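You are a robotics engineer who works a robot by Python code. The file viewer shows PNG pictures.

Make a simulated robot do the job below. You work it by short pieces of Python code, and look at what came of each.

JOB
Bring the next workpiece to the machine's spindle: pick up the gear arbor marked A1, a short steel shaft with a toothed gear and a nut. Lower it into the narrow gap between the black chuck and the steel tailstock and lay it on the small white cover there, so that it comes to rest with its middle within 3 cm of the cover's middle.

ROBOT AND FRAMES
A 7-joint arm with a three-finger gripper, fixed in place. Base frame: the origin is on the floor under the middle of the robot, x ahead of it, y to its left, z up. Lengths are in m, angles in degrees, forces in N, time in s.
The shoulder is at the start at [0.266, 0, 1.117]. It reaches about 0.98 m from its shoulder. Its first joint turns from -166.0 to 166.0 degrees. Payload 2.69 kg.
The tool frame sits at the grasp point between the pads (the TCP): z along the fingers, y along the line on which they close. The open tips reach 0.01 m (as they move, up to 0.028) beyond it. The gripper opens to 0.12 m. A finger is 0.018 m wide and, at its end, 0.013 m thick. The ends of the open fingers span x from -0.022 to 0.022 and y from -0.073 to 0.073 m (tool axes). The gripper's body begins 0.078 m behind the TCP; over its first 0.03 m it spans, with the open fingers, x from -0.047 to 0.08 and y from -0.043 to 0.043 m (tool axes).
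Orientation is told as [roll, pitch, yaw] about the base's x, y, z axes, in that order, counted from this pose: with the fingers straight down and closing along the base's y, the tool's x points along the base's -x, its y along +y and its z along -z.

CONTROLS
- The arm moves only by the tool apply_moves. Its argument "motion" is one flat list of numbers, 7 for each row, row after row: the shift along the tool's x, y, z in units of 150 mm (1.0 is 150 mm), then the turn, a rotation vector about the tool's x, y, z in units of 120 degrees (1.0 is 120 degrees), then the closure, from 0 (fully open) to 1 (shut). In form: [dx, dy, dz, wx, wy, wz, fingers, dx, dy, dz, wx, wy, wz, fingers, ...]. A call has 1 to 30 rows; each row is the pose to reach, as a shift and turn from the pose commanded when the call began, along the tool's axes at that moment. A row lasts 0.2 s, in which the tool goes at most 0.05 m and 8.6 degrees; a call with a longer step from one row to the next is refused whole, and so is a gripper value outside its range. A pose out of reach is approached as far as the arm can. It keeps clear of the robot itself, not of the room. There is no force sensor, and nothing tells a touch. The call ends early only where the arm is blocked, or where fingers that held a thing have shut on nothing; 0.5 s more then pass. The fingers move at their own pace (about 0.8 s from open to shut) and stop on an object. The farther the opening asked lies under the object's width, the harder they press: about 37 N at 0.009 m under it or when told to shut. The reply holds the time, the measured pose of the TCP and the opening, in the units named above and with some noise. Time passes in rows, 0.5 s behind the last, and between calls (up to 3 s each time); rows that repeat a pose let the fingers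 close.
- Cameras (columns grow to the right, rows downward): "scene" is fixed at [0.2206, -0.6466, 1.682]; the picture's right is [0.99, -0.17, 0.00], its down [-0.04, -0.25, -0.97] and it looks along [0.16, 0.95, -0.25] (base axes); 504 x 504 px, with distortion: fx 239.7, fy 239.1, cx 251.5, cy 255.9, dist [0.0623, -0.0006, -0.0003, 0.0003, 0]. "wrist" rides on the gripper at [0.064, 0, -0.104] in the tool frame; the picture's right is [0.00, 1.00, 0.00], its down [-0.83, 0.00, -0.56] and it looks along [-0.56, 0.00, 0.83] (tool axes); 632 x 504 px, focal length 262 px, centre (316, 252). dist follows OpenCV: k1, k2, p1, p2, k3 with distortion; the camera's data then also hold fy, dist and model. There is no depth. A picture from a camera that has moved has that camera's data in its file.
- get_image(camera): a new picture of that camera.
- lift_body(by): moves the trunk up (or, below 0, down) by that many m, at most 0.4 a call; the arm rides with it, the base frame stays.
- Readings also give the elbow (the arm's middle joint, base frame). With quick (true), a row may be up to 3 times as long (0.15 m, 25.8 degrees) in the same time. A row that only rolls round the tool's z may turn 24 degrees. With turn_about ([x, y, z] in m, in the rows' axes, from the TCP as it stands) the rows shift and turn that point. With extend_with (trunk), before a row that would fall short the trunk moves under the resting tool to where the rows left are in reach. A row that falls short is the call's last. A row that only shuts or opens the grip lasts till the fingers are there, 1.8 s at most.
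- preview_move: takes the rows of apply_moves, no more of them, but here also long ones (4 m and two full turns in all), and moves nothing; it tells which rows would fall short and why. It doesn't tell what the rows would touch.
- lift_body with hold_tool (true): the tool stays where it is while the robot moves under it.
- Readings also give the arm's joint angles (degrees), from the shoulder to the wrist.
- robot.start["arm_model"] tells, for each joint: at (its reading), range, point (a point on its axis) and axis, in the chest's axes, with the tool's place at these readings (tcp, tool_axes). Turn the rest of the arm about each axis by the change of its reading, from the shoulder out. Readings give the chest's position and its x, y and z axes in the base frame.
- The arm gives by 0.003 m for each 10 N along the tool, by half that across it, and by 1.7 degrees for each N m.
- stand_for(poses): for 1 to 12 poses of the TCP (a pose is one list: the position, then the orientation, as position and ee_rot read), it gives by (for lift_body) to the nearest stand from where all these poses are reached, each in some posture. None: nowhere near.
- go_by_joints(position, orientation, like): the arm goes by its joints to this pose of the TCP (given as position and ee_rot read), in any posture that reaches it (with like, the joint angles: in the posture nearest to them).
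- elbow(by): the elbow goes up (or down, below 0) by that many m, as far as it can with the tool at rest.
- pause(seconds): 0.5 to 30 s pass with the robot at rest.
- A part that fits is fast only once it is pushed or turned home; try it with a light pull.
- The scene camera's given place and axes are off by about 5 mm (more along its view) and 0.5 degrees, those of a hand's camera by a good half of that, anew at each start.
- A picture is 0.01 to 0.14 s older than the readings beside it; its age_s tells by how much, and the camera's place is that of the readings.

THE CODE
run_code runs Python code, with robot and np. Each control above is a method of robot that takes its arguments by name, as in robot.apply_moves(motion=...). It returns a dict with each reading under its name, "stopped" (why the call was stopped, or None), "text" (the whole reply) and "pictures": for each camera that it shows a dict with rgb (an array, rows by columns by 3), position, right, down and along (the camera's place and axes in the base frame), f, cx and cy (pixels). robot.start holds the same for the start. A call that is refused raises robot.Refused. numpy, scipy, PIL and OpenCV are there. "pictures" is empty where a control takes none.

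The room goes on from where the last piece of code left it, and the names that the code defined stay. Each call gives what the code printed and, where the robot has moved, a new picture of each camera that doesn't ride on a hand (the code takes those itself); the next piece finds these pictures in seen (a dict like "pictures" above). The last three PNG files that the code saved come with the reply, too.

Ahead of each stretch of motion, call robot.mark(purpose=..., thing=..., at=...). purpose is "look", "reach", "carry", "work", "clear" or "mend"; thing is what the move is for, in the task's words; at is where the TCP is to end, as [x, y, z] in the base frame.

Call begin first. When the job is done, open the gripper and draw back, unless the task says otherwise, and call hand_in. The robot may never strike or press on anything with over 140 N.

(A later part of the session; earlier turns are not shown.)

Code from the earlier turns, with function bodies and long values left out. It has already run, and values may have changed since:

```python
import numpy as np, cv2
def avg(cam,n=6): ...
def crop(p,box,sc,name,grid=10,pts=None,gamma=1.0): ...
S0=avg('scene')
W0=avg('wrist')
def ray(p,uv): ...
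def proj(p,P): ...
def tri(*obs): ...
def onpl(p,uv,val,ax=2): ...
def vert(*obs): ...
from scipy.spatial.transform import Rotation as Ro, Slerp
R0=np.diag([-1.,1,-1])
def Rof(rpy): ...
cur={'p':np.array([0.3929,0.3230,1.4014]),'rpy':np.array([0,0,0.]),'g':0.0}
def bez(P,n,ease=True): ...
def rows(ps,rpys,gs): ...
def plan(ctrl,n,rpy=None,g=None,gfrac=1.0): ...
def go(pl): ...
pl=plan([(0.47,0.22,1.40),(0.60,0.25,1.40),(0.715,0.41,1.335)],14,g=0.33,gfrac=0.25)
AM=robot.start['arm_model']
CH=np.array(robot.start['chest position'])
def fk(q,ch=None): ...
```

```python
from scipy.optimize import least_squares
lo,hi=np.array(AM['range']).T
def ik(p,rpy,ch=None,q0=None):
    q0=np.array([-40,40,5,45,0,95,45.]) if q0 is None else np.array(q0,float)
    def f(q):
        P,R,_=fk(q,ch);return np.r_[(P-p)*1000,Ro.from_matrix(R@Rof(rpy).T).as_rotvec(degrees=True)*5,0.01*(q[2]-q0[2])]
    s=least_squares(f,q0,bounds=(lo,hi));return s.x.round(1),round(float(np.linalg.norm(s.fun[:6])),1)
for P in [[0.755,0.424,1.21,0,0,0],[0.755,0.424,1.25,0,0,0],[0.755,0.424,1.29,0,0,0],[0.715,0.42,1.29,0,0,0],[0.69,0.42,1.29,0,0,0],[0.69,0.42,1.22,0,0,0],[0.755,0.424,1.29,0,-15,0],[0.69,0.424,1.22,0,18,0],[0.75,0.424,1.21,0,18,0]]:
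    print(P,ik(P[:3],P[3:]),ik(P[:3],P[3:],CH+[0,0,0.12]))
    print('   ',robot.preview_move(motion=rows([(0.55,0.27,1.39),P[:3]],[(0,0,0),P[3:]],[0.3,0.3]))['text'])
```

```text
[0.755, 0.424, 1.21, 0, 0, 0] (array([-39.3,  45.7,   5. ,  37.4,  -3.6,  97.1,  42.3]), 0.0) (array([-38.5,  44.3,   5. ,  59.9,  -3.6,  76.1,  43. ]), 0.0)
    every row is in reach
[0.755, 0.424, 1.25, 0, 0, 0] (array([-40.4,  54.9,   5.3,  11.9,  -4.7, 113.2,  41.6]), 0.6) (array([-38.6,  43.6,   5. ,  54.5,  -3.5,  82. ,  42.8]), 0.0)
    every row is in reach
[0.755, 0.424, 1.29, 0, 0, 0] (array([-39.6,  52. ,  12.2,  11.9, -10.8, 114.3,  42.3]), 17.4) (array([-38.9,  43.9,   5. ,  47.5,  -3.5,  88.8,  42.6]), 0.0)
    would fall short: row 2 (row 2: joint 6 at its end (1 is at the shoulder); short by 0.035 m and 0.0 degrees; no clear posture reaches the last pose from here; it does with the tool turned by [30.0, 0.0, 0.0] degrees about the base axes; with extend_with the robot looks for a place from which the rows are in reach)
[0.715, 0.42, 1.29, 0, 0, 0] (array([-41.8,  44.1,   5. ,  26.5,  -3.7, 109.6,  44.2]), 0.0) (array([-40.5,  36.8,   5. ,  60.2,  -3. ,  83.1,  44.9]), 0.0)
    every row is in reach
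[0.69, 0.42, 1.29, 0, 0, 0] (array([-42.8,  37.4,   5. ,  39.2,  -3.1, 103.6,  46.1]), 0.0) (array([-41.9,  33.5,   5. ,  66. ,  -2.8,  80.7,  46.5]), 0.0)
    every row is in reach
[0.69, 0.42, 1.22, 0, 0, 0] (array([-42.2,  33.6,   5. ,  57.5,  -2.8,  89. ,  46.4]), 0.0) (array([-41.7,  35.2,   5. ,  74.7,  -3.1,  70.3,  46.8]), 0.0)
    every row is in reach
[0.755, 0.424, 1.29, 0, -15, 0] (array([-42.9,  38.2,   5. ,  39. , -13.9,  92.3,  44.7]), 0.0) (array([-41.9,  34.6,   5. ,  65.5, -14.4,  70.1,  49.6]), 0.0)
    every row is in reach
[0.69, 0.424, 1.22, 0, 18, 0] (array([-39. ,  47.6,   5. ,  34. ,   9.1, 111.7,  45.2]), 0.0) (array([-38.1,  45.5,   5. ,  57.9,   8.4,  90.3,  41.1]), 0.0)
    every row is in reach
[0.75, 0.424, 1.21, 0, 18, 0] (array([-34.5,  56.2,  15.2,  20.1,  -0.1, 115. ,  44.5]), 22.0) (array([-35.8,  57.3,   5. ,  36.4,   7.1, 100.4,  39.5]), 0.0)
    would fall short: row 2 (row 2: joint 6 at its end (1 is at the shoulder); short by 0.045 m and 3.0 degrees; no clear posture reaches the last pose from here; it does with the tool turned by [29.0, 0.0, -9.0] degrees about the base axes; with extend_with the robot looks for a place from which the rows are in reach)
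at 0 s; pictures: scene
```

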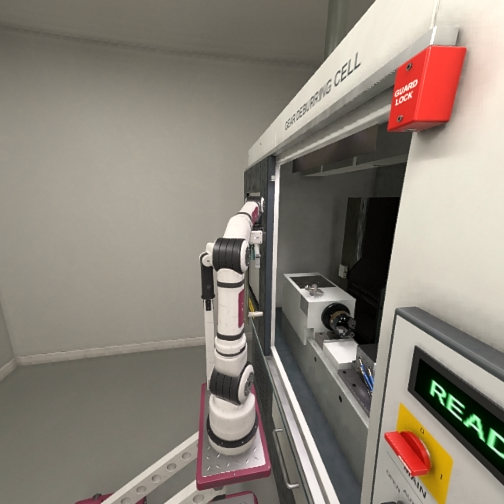

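```python
pl=plan([(0.47,0.22,1.395),(0.60,0.25,1.37),(0.70,0.412,1.305)],14,g=0.33,gfrac=0.25)
print(pl[0],np.linalg.norm(np.diff(pl[0],axis=0),axis=1).max())
t=robot.preview_move(motion=rows(*pl))['text'];print(t)
if 'every row' in t:
    robot.mark(purpose='reach',thing='gear arbor A1',at=[0.70,0.412,1.305])
    r=go(pl)
    W1=avg('wrist')
    crop(W1,(0,0,632,504),2,'a.png',grid=50)
    crop(W1,(230,130,430,360),5,'b.png')
```

```text
[[0.4001 0.314  1.4008]
 [0.4133 0.2999 1.3994]
 [0.4336 0.2838 1.3968]
 [0.4612 0.27   1.3925]
 [0.4949 0.2633 1.3858]
 [0.5314 0.2665 1.3769]
 [0.5669 0.279  1.3665]
 [0.5991 0.2982 1.3552]
 [0.627  0.3209 1.3439]
 [0.6504 0.3448 1.333 ]
 [0.6694 0.3676 1.3232]
 [0.6839 0.3875 1.3149]
 [0.6942 0.4028 1.3087]
 [0.7    0.412  1.305 ]] 0.039080949194723595
every row is in reach
clock: 4.0
position: [0.6979, 0.4109, 1.3069]
ee_rot: [-0.1, 0.0, 0.0]
opening: 0.08
joint angles: [-43.9, 39.2, -1.1, 32.1, 0.6, 108.6, 43.2]
elbow: [0.465, 0.1944, 1.3965]
joints allow a turn about the tool's z of: [130.0, -220.0]
trunk travel left (down, up): [-0.413, 0.173]
chest position: [0.2669, 0.0007, 1.1161]
chest axes: [[1.0, 0.0, -0.0009], [0.0, 1.0, -0.001], [0.0009, 0.001, 1.0]] None 
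cmd {'p': array([0.7  , 0.412, 1.305]), 'rpy': array([0., 0., 0.]), 'g': 0.33}
at 4 s; pictures: scene, a.png, b.png
```

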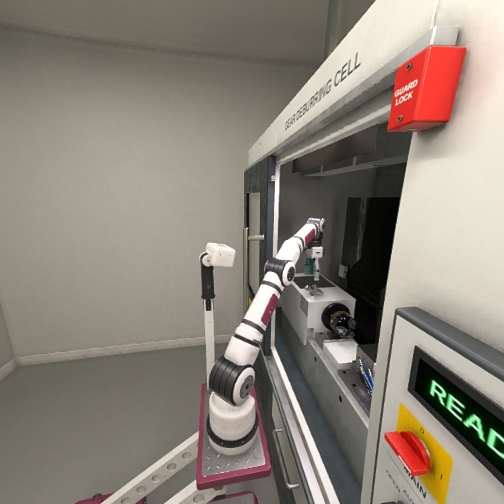

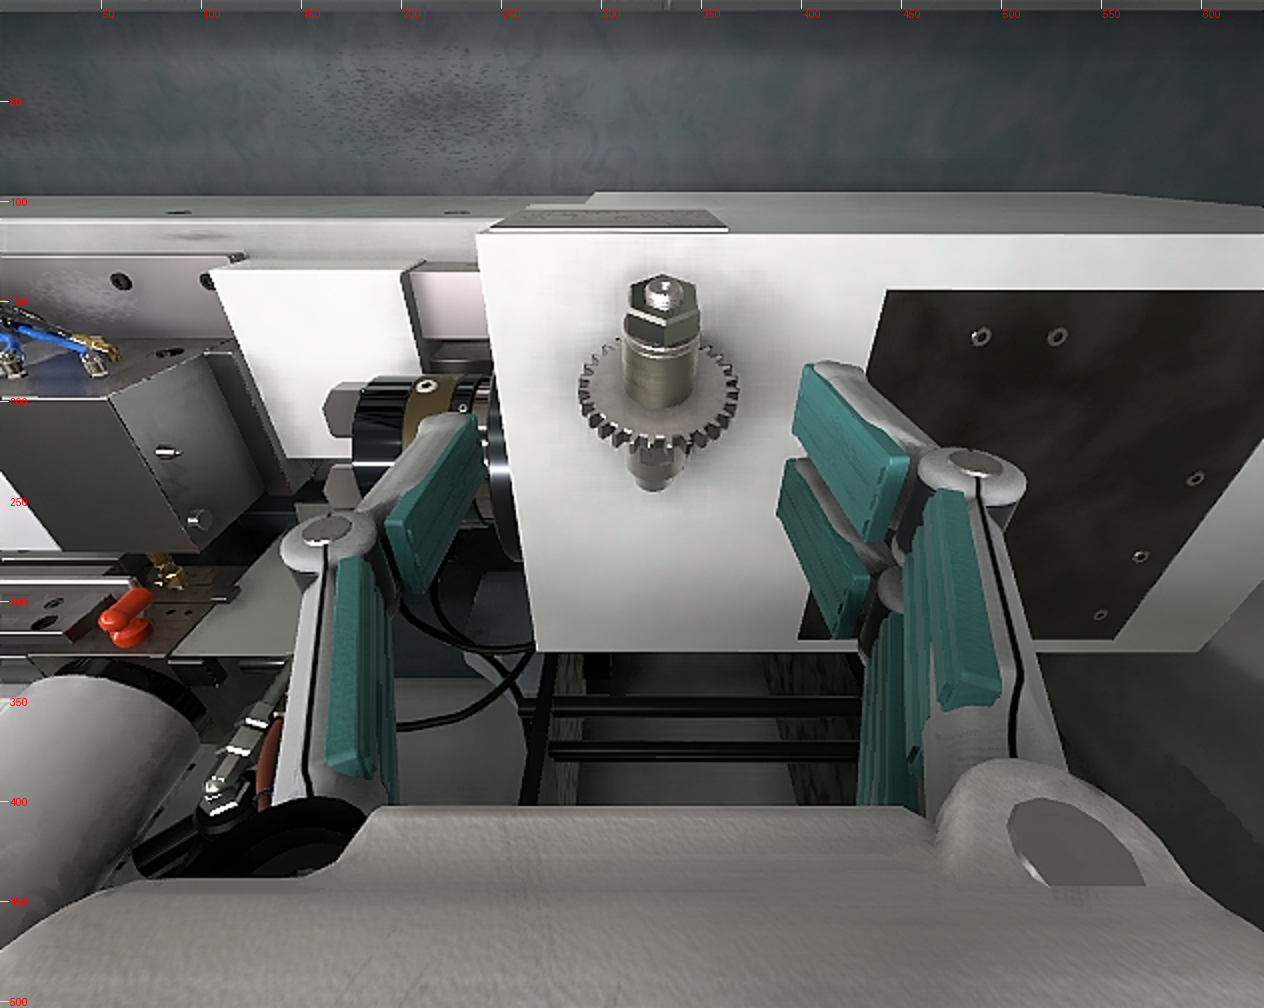

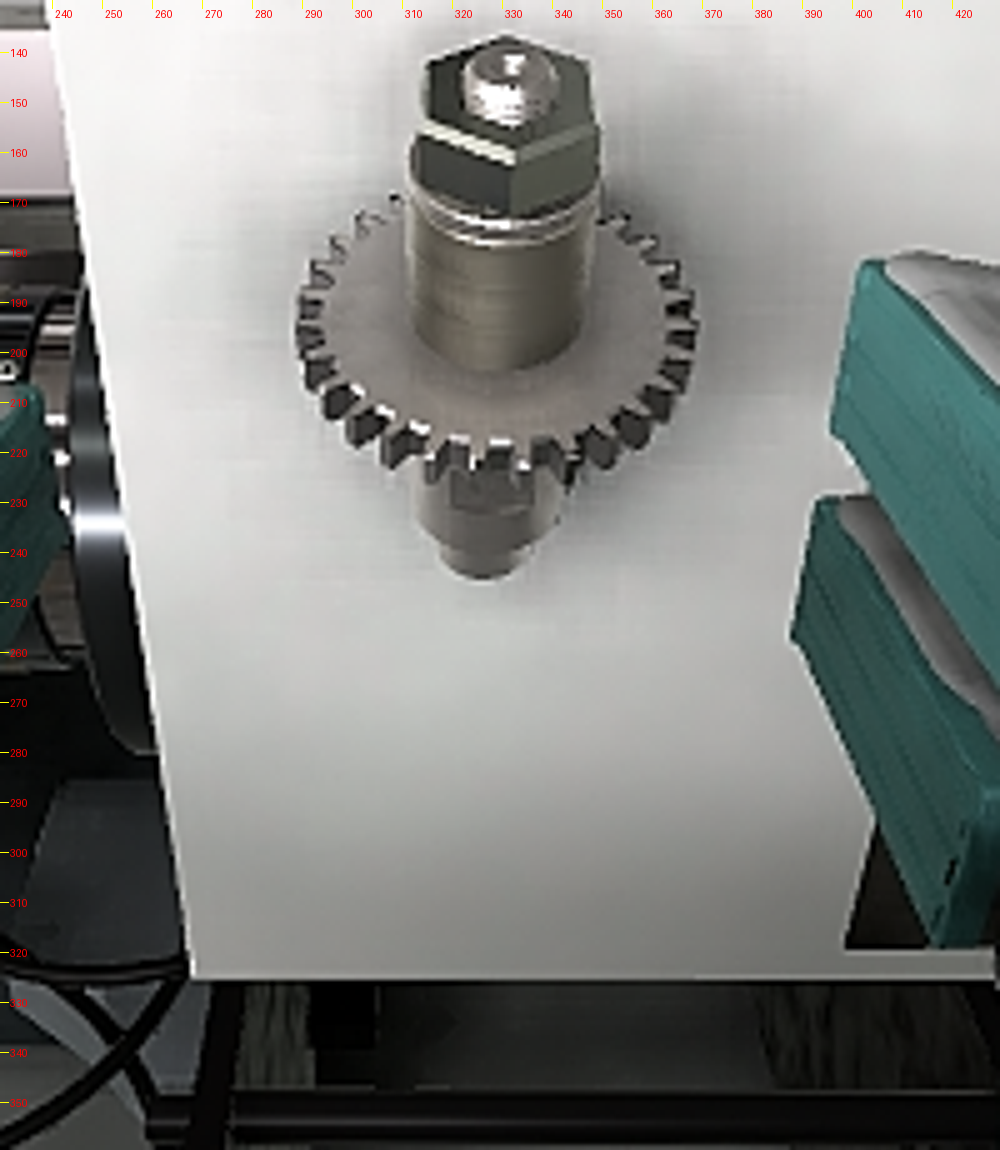

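```python
crop(W1,(0,110,260,300),5,'a.png',gamma=0.7)
crop(W1,(280,130,380,255),10,'b.png',grid=5,gamma=0.7)
S1=avg('scene');crop(S1,(285,210,345,305),12,'c.png',grid=5,gamma=0.7)
for n,a,b,c in [('head front corner',(307.8,301.5),(331.3,308.2),(237.5,116)),('head back corner',(355.7,299),(327.5,384.5),(267.6,325.2)),
 ('mat back corner',(335.8,286.3),(402.5,382),(398.4,319)),
 ('cover front -y',(338.5,363),(228.5,270),(104,134)),
 ('tail top front +y',(357,344.5),(211,316.7),(53,198)),
 ('hole2',(353.5,384.6),(197,268),(60,140.5)),
 ('nut tip',(304.5,286.8),(376.5,335.3),(332,143)),('gear face',(312,289.3),(372.5,342.5),(329,191))]:
    print(n,*tri((S0,a),(W0,b),(W1,c)),*tri((W0,b),(W1,c)))
print(W1['position'],W1['along'])
```

```text
head front corner [0.6603 0.35   1.1839] [0.0, 0.2, 0.3] [0.6605 0.3499 1.1834] [0.1, 0.2]
head back corner [0.9039 0.3492 1.1805] [0.1, 0.6, 0.9] [0.8975 0.3498 1.1848] [0.2, 0.4]
mat back corner [0.8911 0.516  1.1813] [0.1, 0.5, 1.0] [0.8842 0.5136 1.186 ] [0.3, 0.5]
cover front -y [0.7017 0.1207 1.0231] [0.0, 0.0, 0.2] [0.7015 0.1209 1.0234] [0.0, 0.0]
tail top front +y [0.7566 0.0985 1.1159] [0.2, 0.3, 0.7] [0.7555 0.0995 1.1167] [0.1, 0.3]
hole2 [0.7143 0.0351 0.9993] [0.1, 0.2, 0.6] [0.7143 0.0354 0.9999] [0.2, 0.5]
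nut tip [0.6702 0.4203 1.2312] [0.2, 0.7, 0.4] [0.6701 0.4202 1.2324] [0.2, 0.4]
gear face [0.7094 0.4208 1.2149] [0.2, 0.8, 1.3] [0.7072 0.4205 1.218 ] [0.1, 0.3]
[0.6347 0.4105 1.4091] [ 0.558   0.0005 -0.8299]
at 4 s; pictures: a.png, b.png, c.png
```

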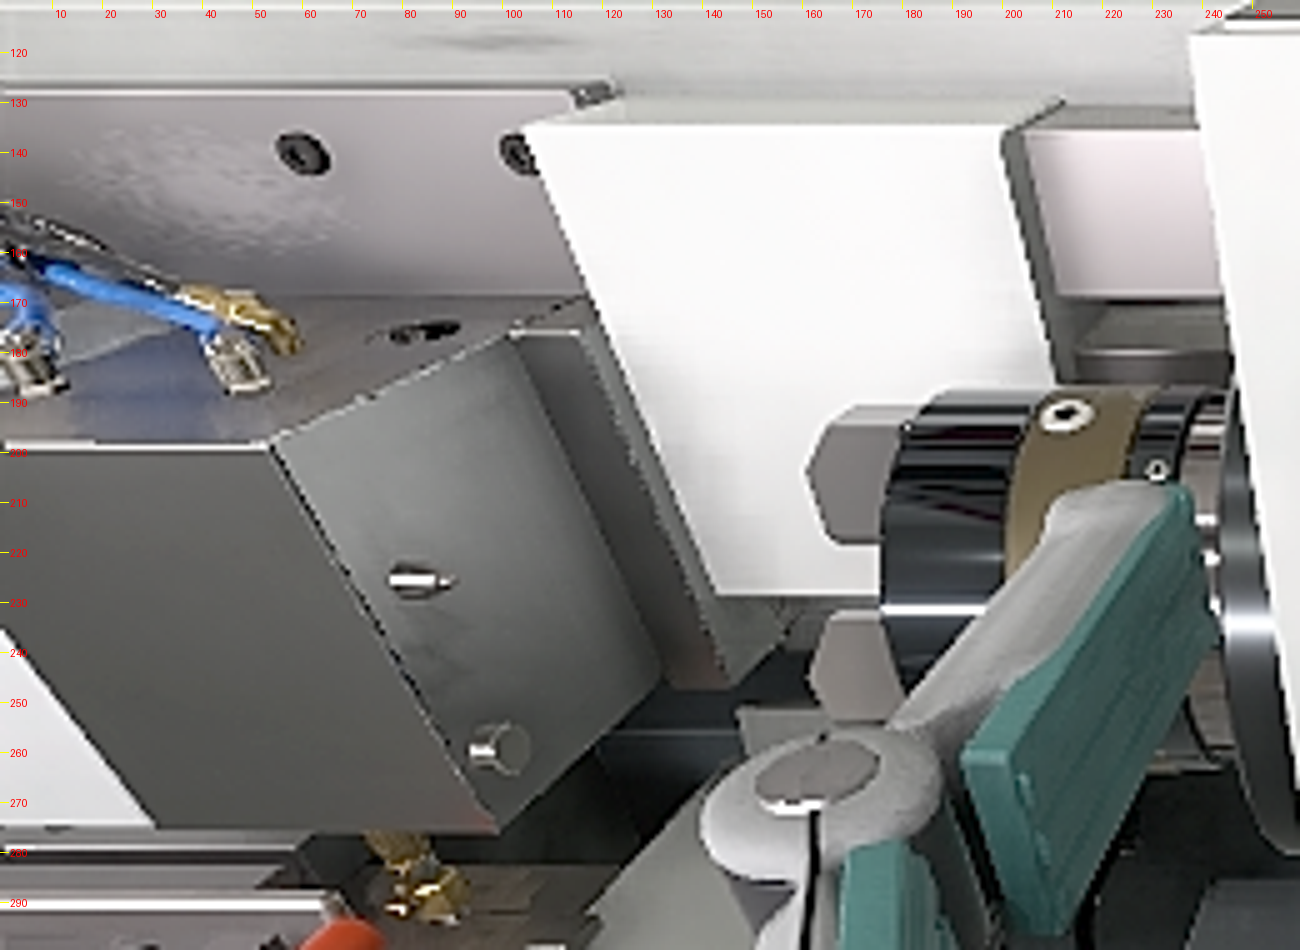

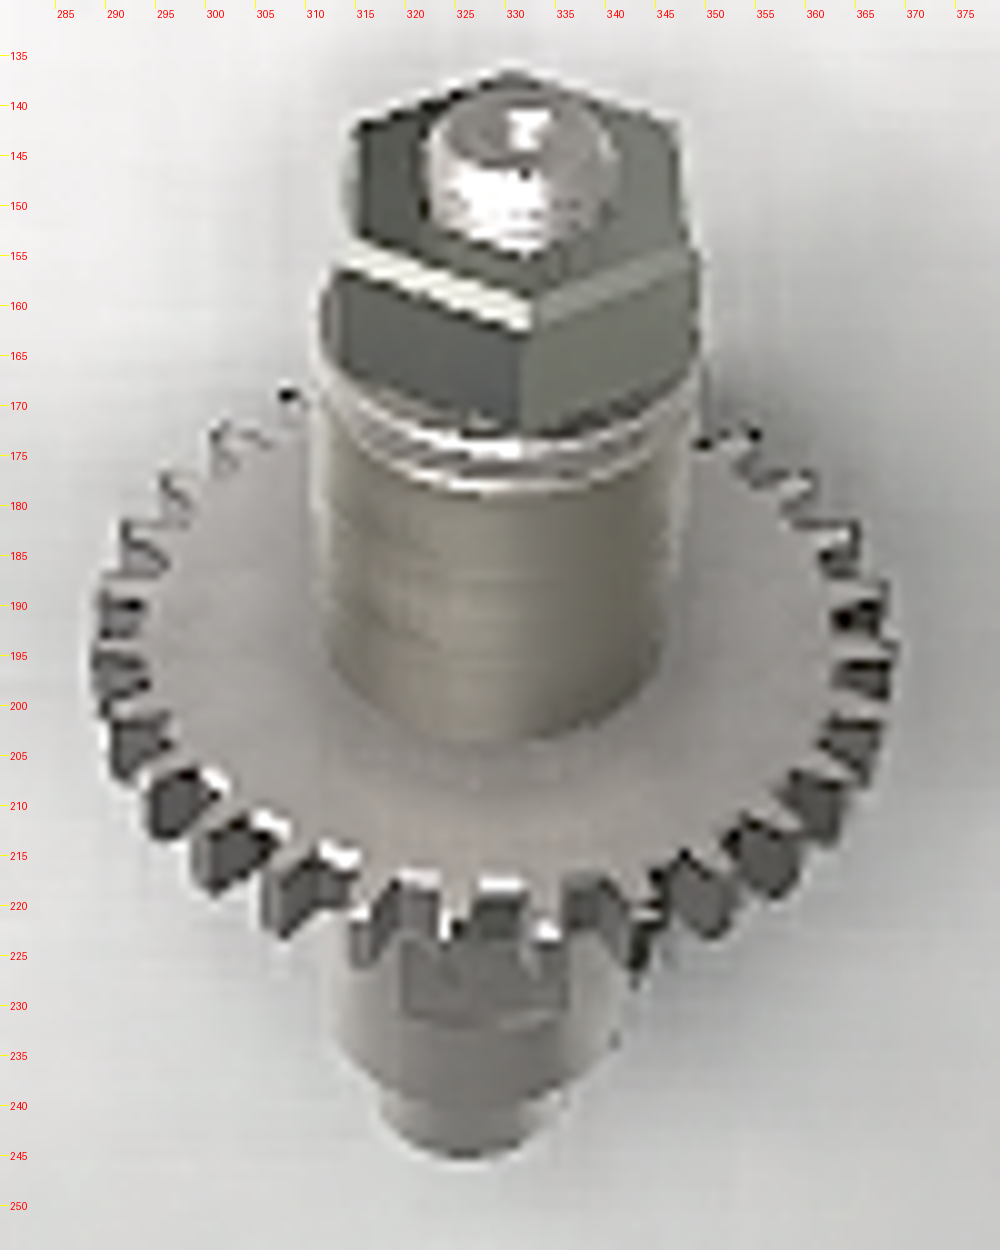

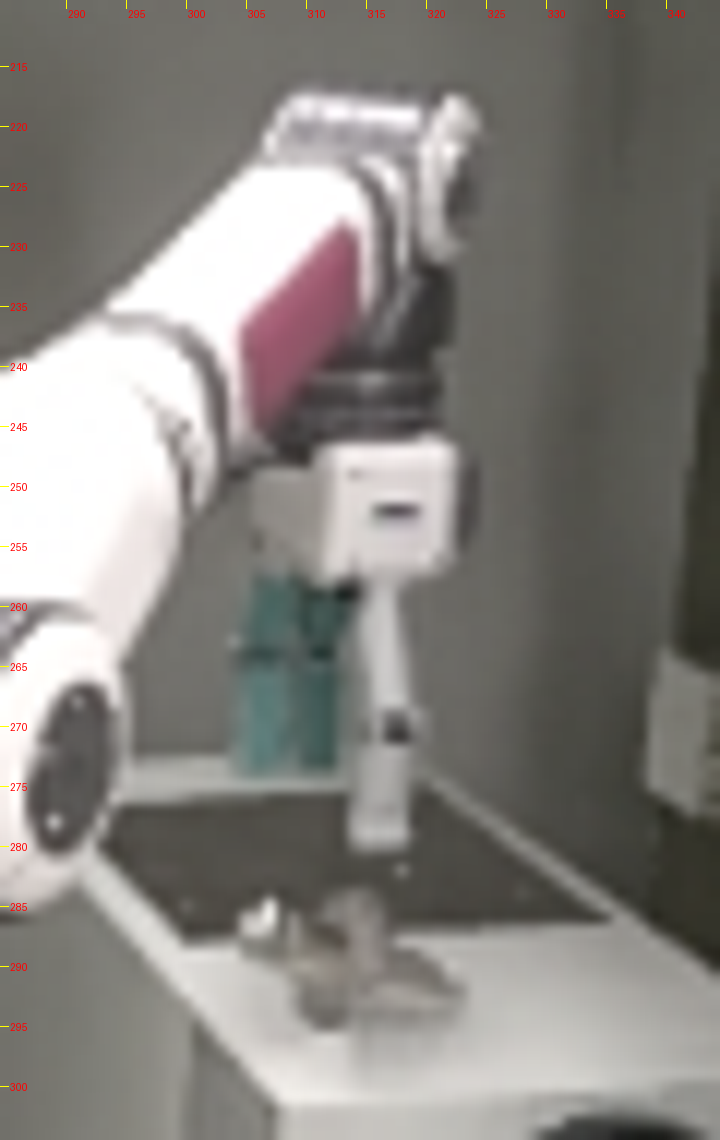

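```python
tips1=[(307.5,168.8),(301,172),(295.8,177),(291.5,182),(289.3,188),(288.6,194),(290,200.5),(293.7,206.5),(299,212.5),(306,217.5),(314.5,221),(323.8,222.5),(334,222.5),(343,220.5),(351.5,217.5),(358.5,212.5),(363.7,207),(367,200.5),(368.7,194.5),(367.5,188),(364.5,181.5),(360,176.5),(354.5,172.3)]
tips0=[(354.5,340.5),(354.6,344.7),(355.8,349),(390.3,340),(390.6,344.3),(390,348),(388.7,351.8),(386.7,355.5),(383.5,358.5),(388.6,335.6),(386.2,332),(379.8,360.5),(376,361.3),(372.3,361.3)]
def axis(t,y): return np.array([np.cos(t)*np.cos(y),np.cos(t)*np.sin(y),-np.sin(t)])
def res(x):
    c=x[:3];a=axis(x[3],x[4]);o_=[]
    for p,T in((W1,tips1),(W0,tips0)):
        for uv in T:
            o,d=ray(p,uv);s=((c-o)@a)/(d@a);o_.append((np.linalg.norm(o+s*d-c)-x[5])/s*262)
    tip=c-a*x[6]
    o_+=list(proj(W1,tip)[0]-(331.5,142.5))+list(proj(W0,tip)[0]-(376.5,335.3))+list(0.5*(proj(S0,tip)[0]-(304.5,286.8)))
    o_+=[2*(proj(W1,c+a*0.06)[0,0]-326)]
    return o_
s=least_squares(res,[0.708,0.4207,1.215,0.35,0,0.031,0.042]);x=s.x;print(x,np.degrees(x[3:5]),np.std(s.fun))
C=x[:3];A=axis(x[3],x[4]);U=np.cross(A,[0,1,0]);U/=np.linalg.norm(U);print(U)
for n,v,rad in [('nut front',162,.0138),('nut back',172.5,.0138),('washer back',178.5,.0135),('sleeve end',203.5,.013),('gear back',227.5,x[5]),('shank end',240,.013),('stub end',245.3,.0085)]:
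    ss=np.linspace(-.06,.08,1401);uv=proj(W1,C+ss[:,None]*A+rad*U);i=np.argmin(abs(uv[:,1]-v));print(n,ss[i].round(4),C+ss[i]*A,'low',(C+ss[i]*A-rad*U)[2].round(4))
print('headstock z', onpl(W1,(237.5,116),1.184))
print('cover back',*tri((W0,(238.3,314.3)),(W1,(143,228.3))))
print('cover +y',*tri((W0,(286.5,270)),(W1,(199.5,135))))
print('centre tip',*tri((W0,(224,326)),(W1,(90.5,225.5))))
print('stop',*tri((W0,(224,341)),(W1,(101.5,259))))
print('jaw1',*tri((W0,(268.5,317)),(W1,(160.3,204))),onpl(W1,(160.3,204),0.219,1),onpl(W1,(168,190.5),0.225,1))
print('jaw2',*tri((W0,(268.5,341)),(W1,(161,245))))
print('plate',*tri((W0,(217,383)),(W1,(85,328))))
print('fingertips',onpl(W1,(402,181.5),0.4105+0.04,1),onpl(W1,(396,216),0.4105+0.04,1),onpl(W1,(392.5,229.5),0.4105+0.04,1),onpl(W1,(387.5,257),0.4105+0.04,1),onpl(W1,(237.5,207),0.4105-0.04,1),onpl(W1,(241,236),0.4105-0.04,1))
```

```text
[0.708  0.42   1.2168 0.4138 0.0045 0.0305 0.0421] [23.7089  0.2551] 0.41165123172918133
[ 0.4021 -0.      0.9156]
nut front -0.0382 [0.673  0.4198 1.2321] low 1.2195
nut back -0.03 [0.6805 0.4199 1.2288] low 1.2162
washer back -0.0248 [0.6853 0.4199 1.2267] low 1.2144
sleeve end -0.0005 [0.7075 0.42   1.217 ] low 1.2051
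gear back 0.0057 [0.7132 0.42   1.2145] low 1.1865
shank end 0.0464 [0.7505 0.4202 1.1981] low 1.1862
stub end 0.0616 [0.7644 0.4202 1.192 ] low 1.1842
headstock z [0.6605 0.3499 1.184 ]
cover back [0.8478 0.1204 1.0234] [0.2, 0.2]
cover +y [0.701  0.2539 1.0254] [0.9, 1.6]
centre tip [0.798  0.1158 1.1058] [0.2, 0.3]
stop [0.8523 0.1051 1.1048] [0.2, 0.5]
jaw1 [0.7658 0.2195 1.1086] [0.4, 0.8] [0.7661 0.219  1.1093] [0.7545 0.225  1.0942]
jaw2 [0.8073 0.2207 1.1384] [0.0, 0.0]
plate [0.9236 0.0933 1.1678] [0.5, 1.0]
fingertips [0.6754 0.4505 1.2894] [0.6927 0.4505 1.2903] [0.7012 0.4505 1.2889] [0.7185 0.4505 1.2892] [0.6902 0.3705 1.2857] [0.7058 0.3705 1.2884]
at 4 s; pictures: none, as the robot has not moved
```

```python
print(W0['position']+[0.064,0,-0.104],W1['position']+[0.064,0,-0.104])
pl=plan([(0.683,0.4215,1.29),(0.684,0.4215,1.275),(0.684,0.4215,1.236)],6,g=0.58,gfrac=0.7)
robot.mark(purpose='reach',thing='gear arbor A1',at=[0.684,0.4215,1.236])
r=go(pl)
W2=avg('wrist');S2=avg('scene')
print(W2['position']+[0.064,0,-0.104])
def ring(C,A,s,rad,n=30):
    U=np.cross(A,[0,1,0]);U/=np.linalg.norm(U);V=np.cross(A,U);t=np.linspace(0,2*np.pi,n,endpoint=False)[:,None]
    return C+s*A+rad*(np.cos(t)*U+np.sin(t)*V)
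crop(W2,(0,0,632,504),2,'a.png',grid=50)
crop(W2,(200,140,440,370),5,'b.png',pts=proj(W2,np.r_[ring(C,A,0,0.0305),[C-0.042*A]]))
crop(S2,(290,250,335,305),18,'c.png',grid=5,gamma=0.8)
```

```text
[0.3929 0.3224 1.4015] [0.6987 0.4105 1.3051]
clock: 5.7
position: [0.6826, 0.4216, 1.2379]
ee_rot: [0.0, 0.1, 0.0]
opening: 0.05
joint angles: [-45.7, 32.7, -0.9, 55.6, 0.5, 91.6, 45.0]
elbow: [0.4378, 0.1743, 1.4247]
joints allow a turn about the tool's z of: [140.0, -230.0]
trunk travel left (down, up): [-0.413, 0.173]
chest position: [0.2669, 0.0007, 1.1161]
chest axes: [[1.0, 0.0, -0.0009], [0.0, 1.0, -0.001], [0.0009, 0.001, 1.0]] None 
cmd {'p': array([0.684 , 0.4215, 1.236 ]), 'rpy': array([0., 0., 0.]), 'g': 0.58}
[0.6827 0.4207 1.2372]
at 6 s; pictures: scene, a.png, b.png, c.png
```

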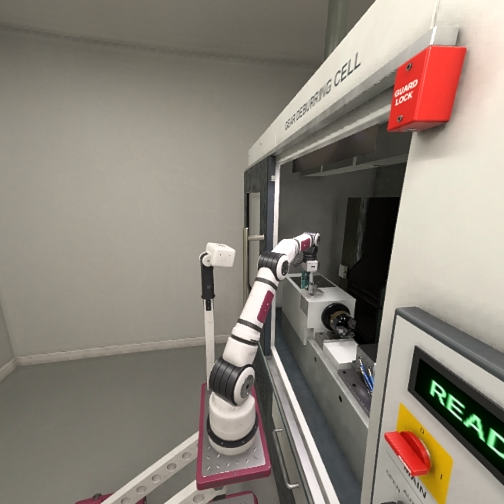

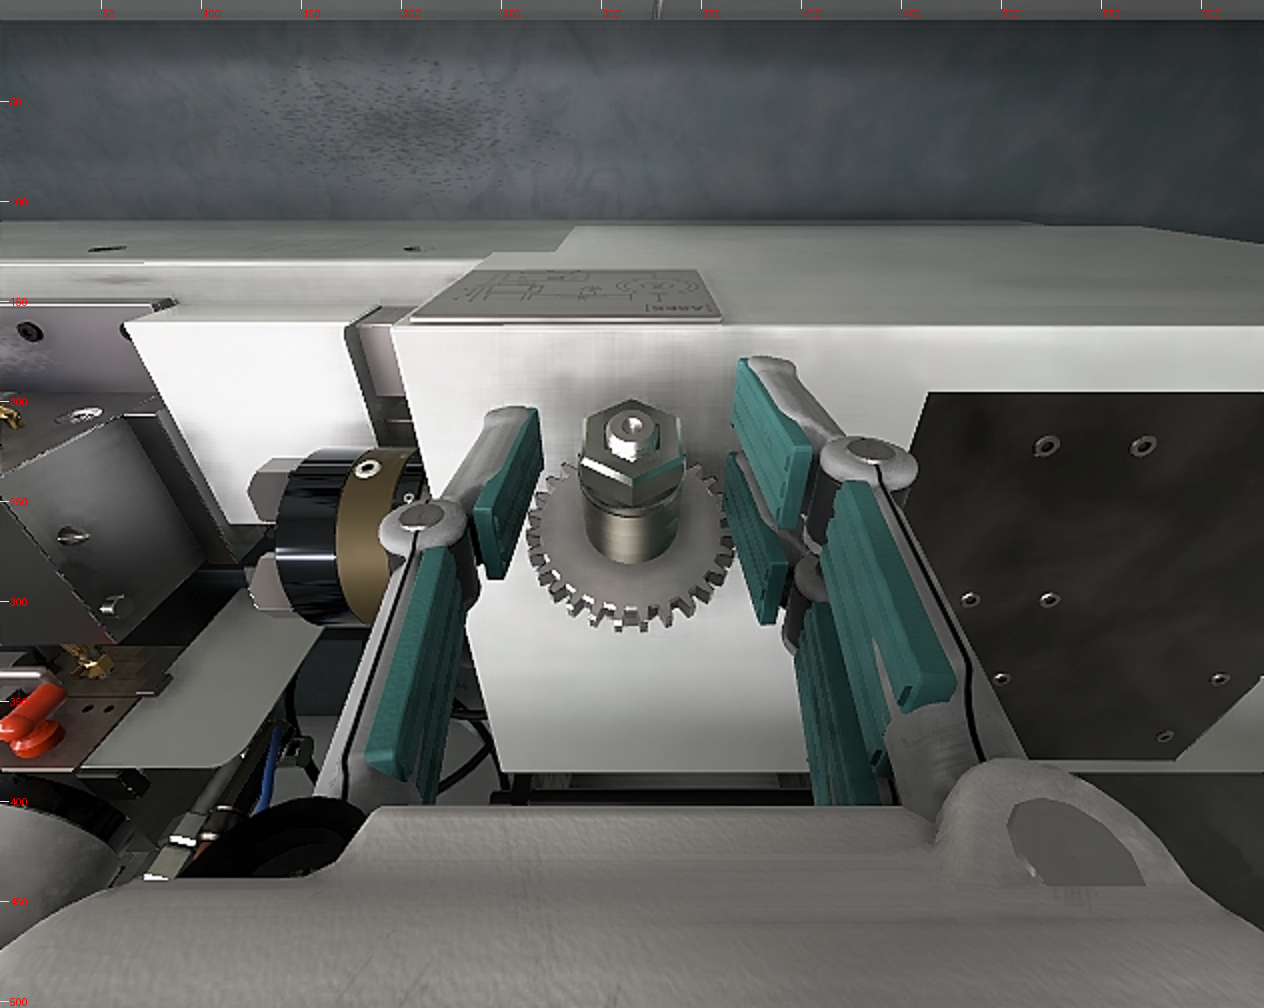

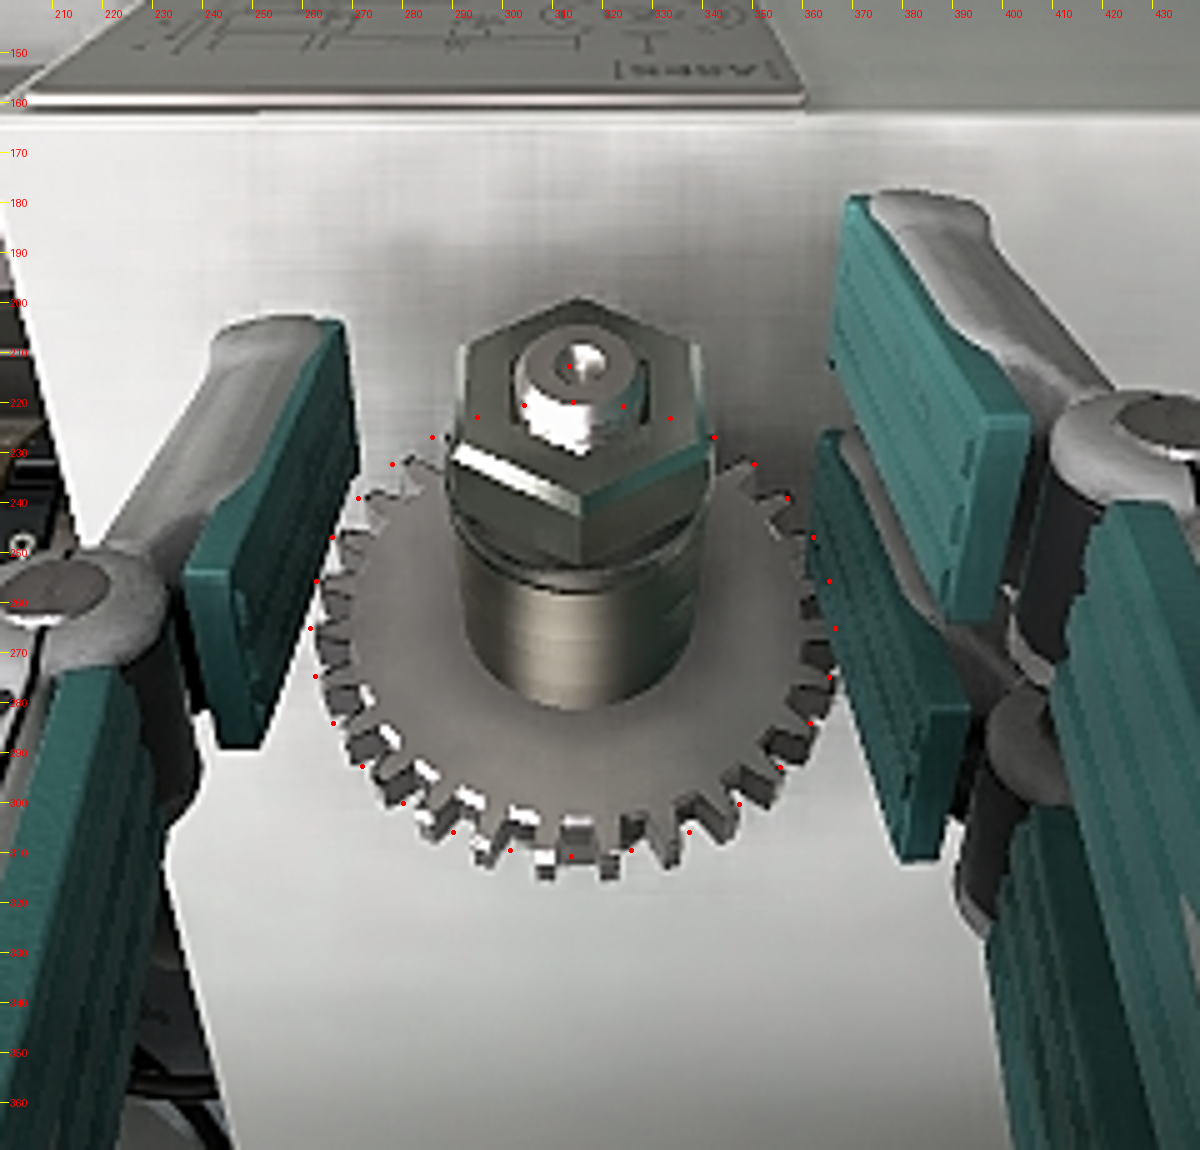

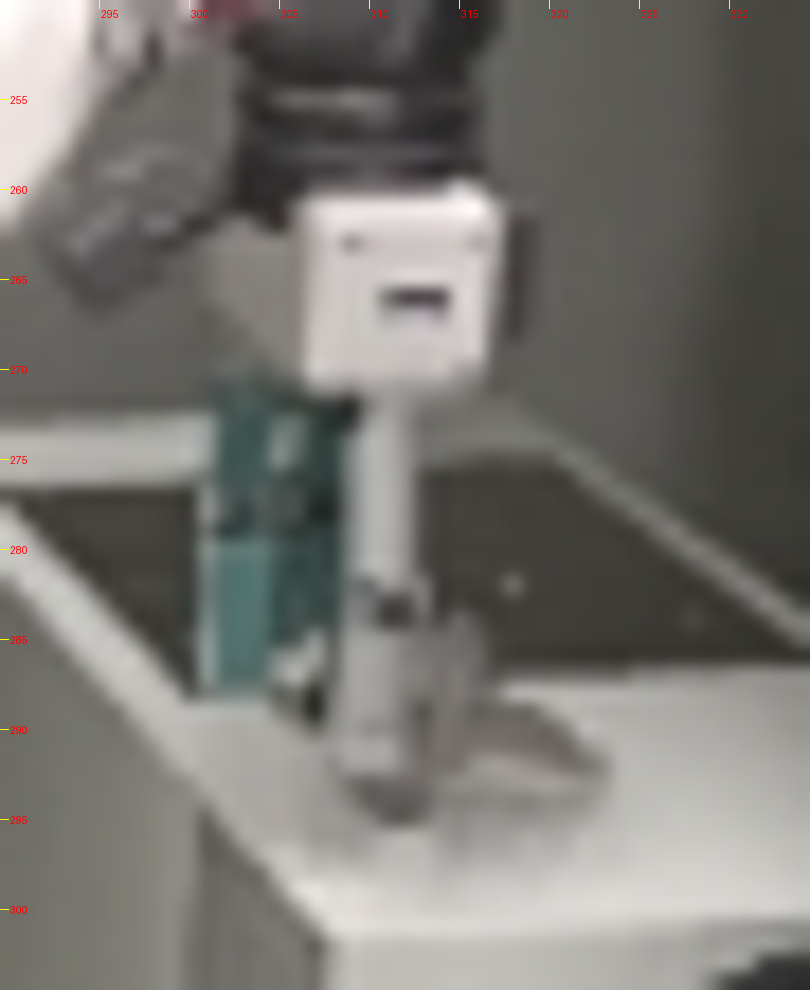

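```python
r=go(([cur['p']],[cur['rpy']],[1.0]))
W3=avg('wrist',3)
crop(W3,(200,140,440,370),4,'a.png',pts=proj(W2,np.r_[ring(C,A,0,0.0305),[C-0.042*A]]))
if 0.019<r['opening']<0.031:
    robot.mark(purpose='carry',thing='gear arbor A1',at=[0.686,0.416,1.268])
    r=go(plan([(0.684,0.4215,1.26),(0.686,0.416,1.268)],4))
    W4=avg('wrist',3);S4=avg('scene')
    crop(W4,(200,140,440,370),4,'b.png',pts=proj(W2,np.r_[ring(C,A,0,0.0305),[C-0.042*A]]))
    crop(S4,(290,250,335,305),18,'c.png',grid=5,gamma=0.8)
```

```text
clock: 6.4
position: [0.6825, 0.4216, 1.2378]
ee_rot: [0.0, 0.1, 0.0]
opening: 0.0268
joint angles: [-45.7, 32.7, -0.9, 55.6, 0.5, 91.7, 44.9]
elbow: [0.4378, 0.1743, 1.4247]
joints allow a turn about the tool's z of: [140.0, -230.0]
trunk travel left (down, up): [-0.413, 0.173]
chest position: [0.2669, 0.0008, 1.1161]
chest axes: [[1.0, 0.0, -0.0009], [0.0, 1.0, -0.001], [0.0009, 0.001, 1.0]] None 
cmd {'p': array([0.684 , 0.4215, 1.236 ]), 'rpy': array([0., 0., 0.]), 'g': 1.0}
clock: 7.7
position: [0.6864, 0.4151, 1.2695]
ee_rot: [0.0, 0.5, 0.0]
opening: 0.0268
joint angles: [-45.0, 33.8, -0.8, 48.3, 0.7, 98.2, 44.4]
elbow: [0.4431, 0.1786, 1.4227]
joints allow a turn about the tool's z of: [140.0, -230.0]
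trunk travel left (down, up): [-0.413, 0.173]
chest position: [0.2671, 0.0008, 1.1161]
chest axes: [[1.0, 0.0, -0.001], [0.0, 1.0, -0.0011], [0.001, 0.0011, 1.0]] None 
cmd {'p': array([0.686, 0.416, 1.268]), 'rpy': array([0., 0., 0.]), 'g': 1.0}
at 8 s; pictures: scene, a.png, b.png, c.png
```

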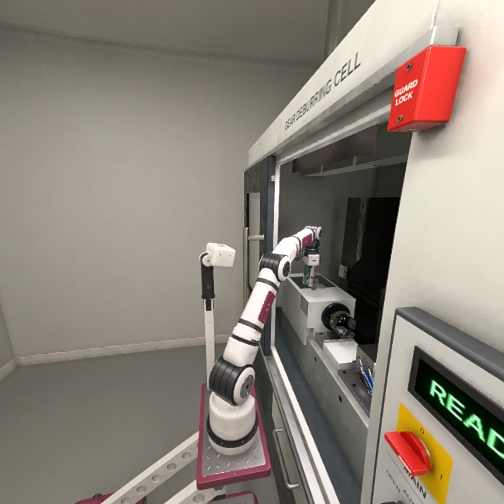

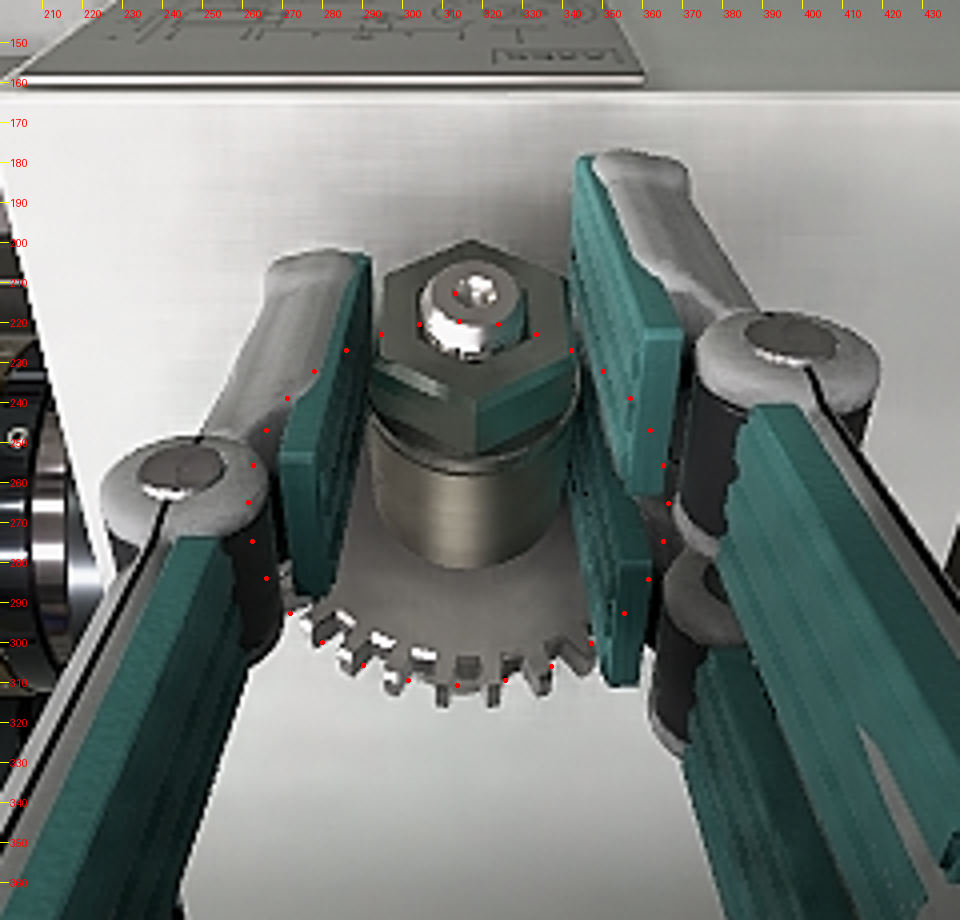

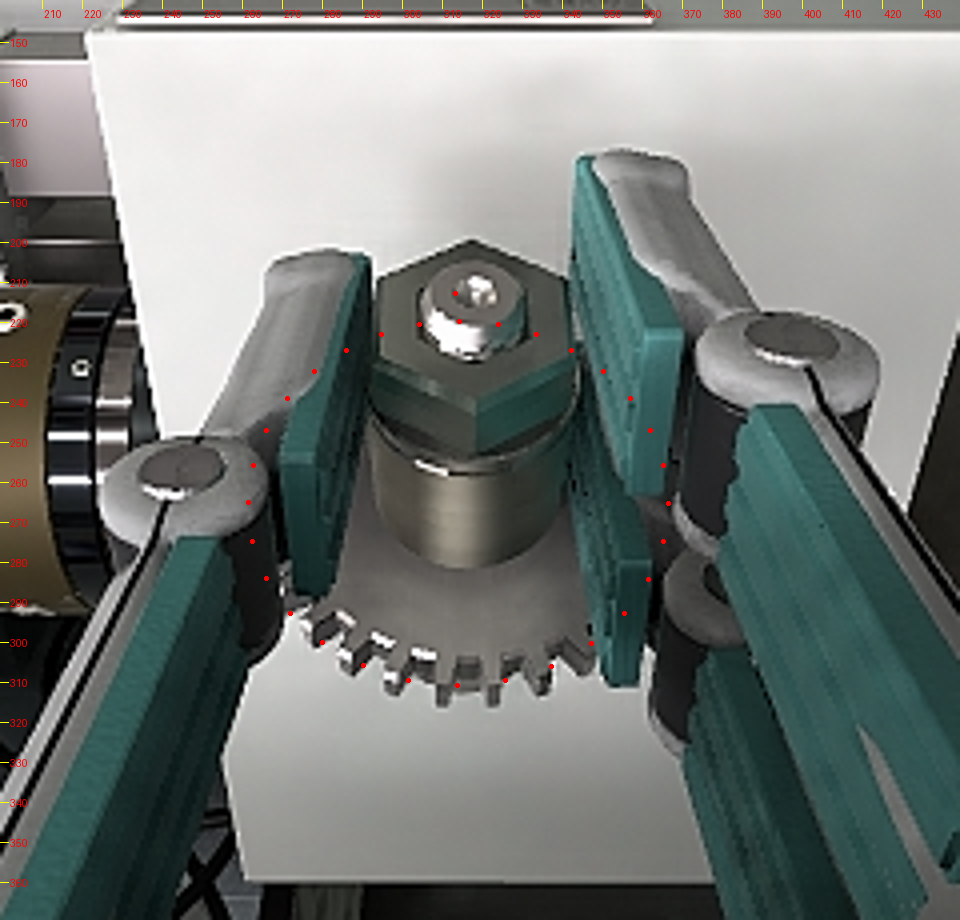

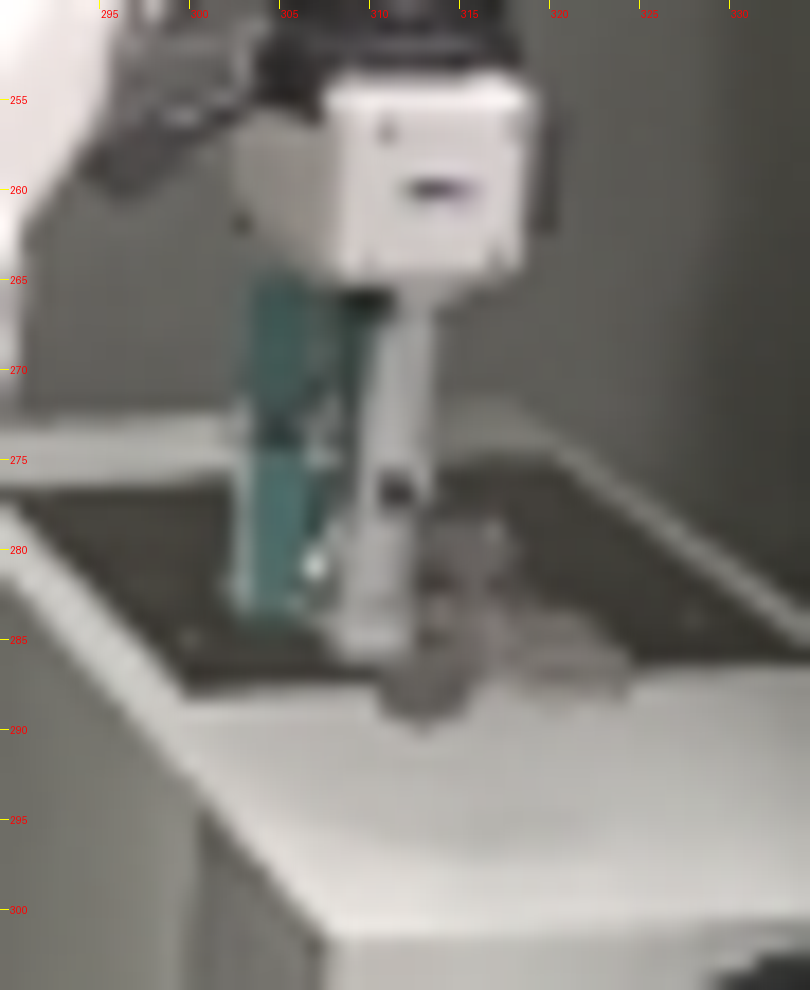

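```python
pl=plan([(0.70,0.33,1.285),(0.74,0.175,1.30),(0.74,0.175,1.20)],12)
print(pl[0],np.linalg.norm(np.diff(pl[0],axis=0),axis=1).max())
t=robot.preview_move(motion=rows(*pl))['text'];print(t)
if 'every row' in t:
    robot.mark(purpose='carry',thing='gear arbor A1',at=[0.74,0.175,1.20])
    r=go(pl)
    W5=avg('wrist');S5=avg('scene')
    crop(W5,(0,0,632,504),2,'a.png',grid=50,pts=proj(W5,np.array([[.7015,.1207,1.0233],[.848,.1204,1.0233],[.7015,.255,1.0233],[.848,.255,1.0233],[.766,.2195,1.1086],[.798,.1158,1.1058]])))
    crop(S5,(295,260,385,380),9,'c.png',grid=10,gamma=0.8)
```

```text
[[0.6877 0.406  1.2699]
 [0.6909 0.3887 1.2729]
 [0.6954 0.3655 1.2762]
 [0.7013 0.3378 1.279 ]
 [0.7081 0.3071 1.2803]
 [0.7155 0.275  1.2792]
 [0.723  0.2434 1.2742]
 [0.7301 0.2145 1.264 ]
 [0.7356 0.1922 1.2476]
 [0.7388 0.1798 1.2276]
 [0.7398 0.1756 1.2103]
 [0.74   0.175  1.2   ]] 0.032944692868501116
every row is in reach
clock: 10.8
position: [0.7391, 0.1741, 1.2023]
ee_rot: [-0.2, 0.2, -0.1]
opening: 0.0268
joint angles: [-26.5, 17.9, -8.3, 85.0, 2.6, 77.6, 18.0]
elbow: [0.4085, 0.0673, 1.4782]
joints allow a turn about the tool's z of: [160.0, -200.0]
trunk travel left (down, up): [-0.413, 0.173]
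chest position: [0.2675, 0.0004, 1.1154]
chest axes: [[1.0, 0.0, -0.001], [0.0, 1.0, -0.0006], [0.001, 0.0006, 1.0]] None 
cmd {'p': array([0.74 , 0.175, 1.2  ]), 'rpy': array([0., 0., 0.]), 'g': 1.0}
at 11 s; pictures: scene, a.png, c.png
```

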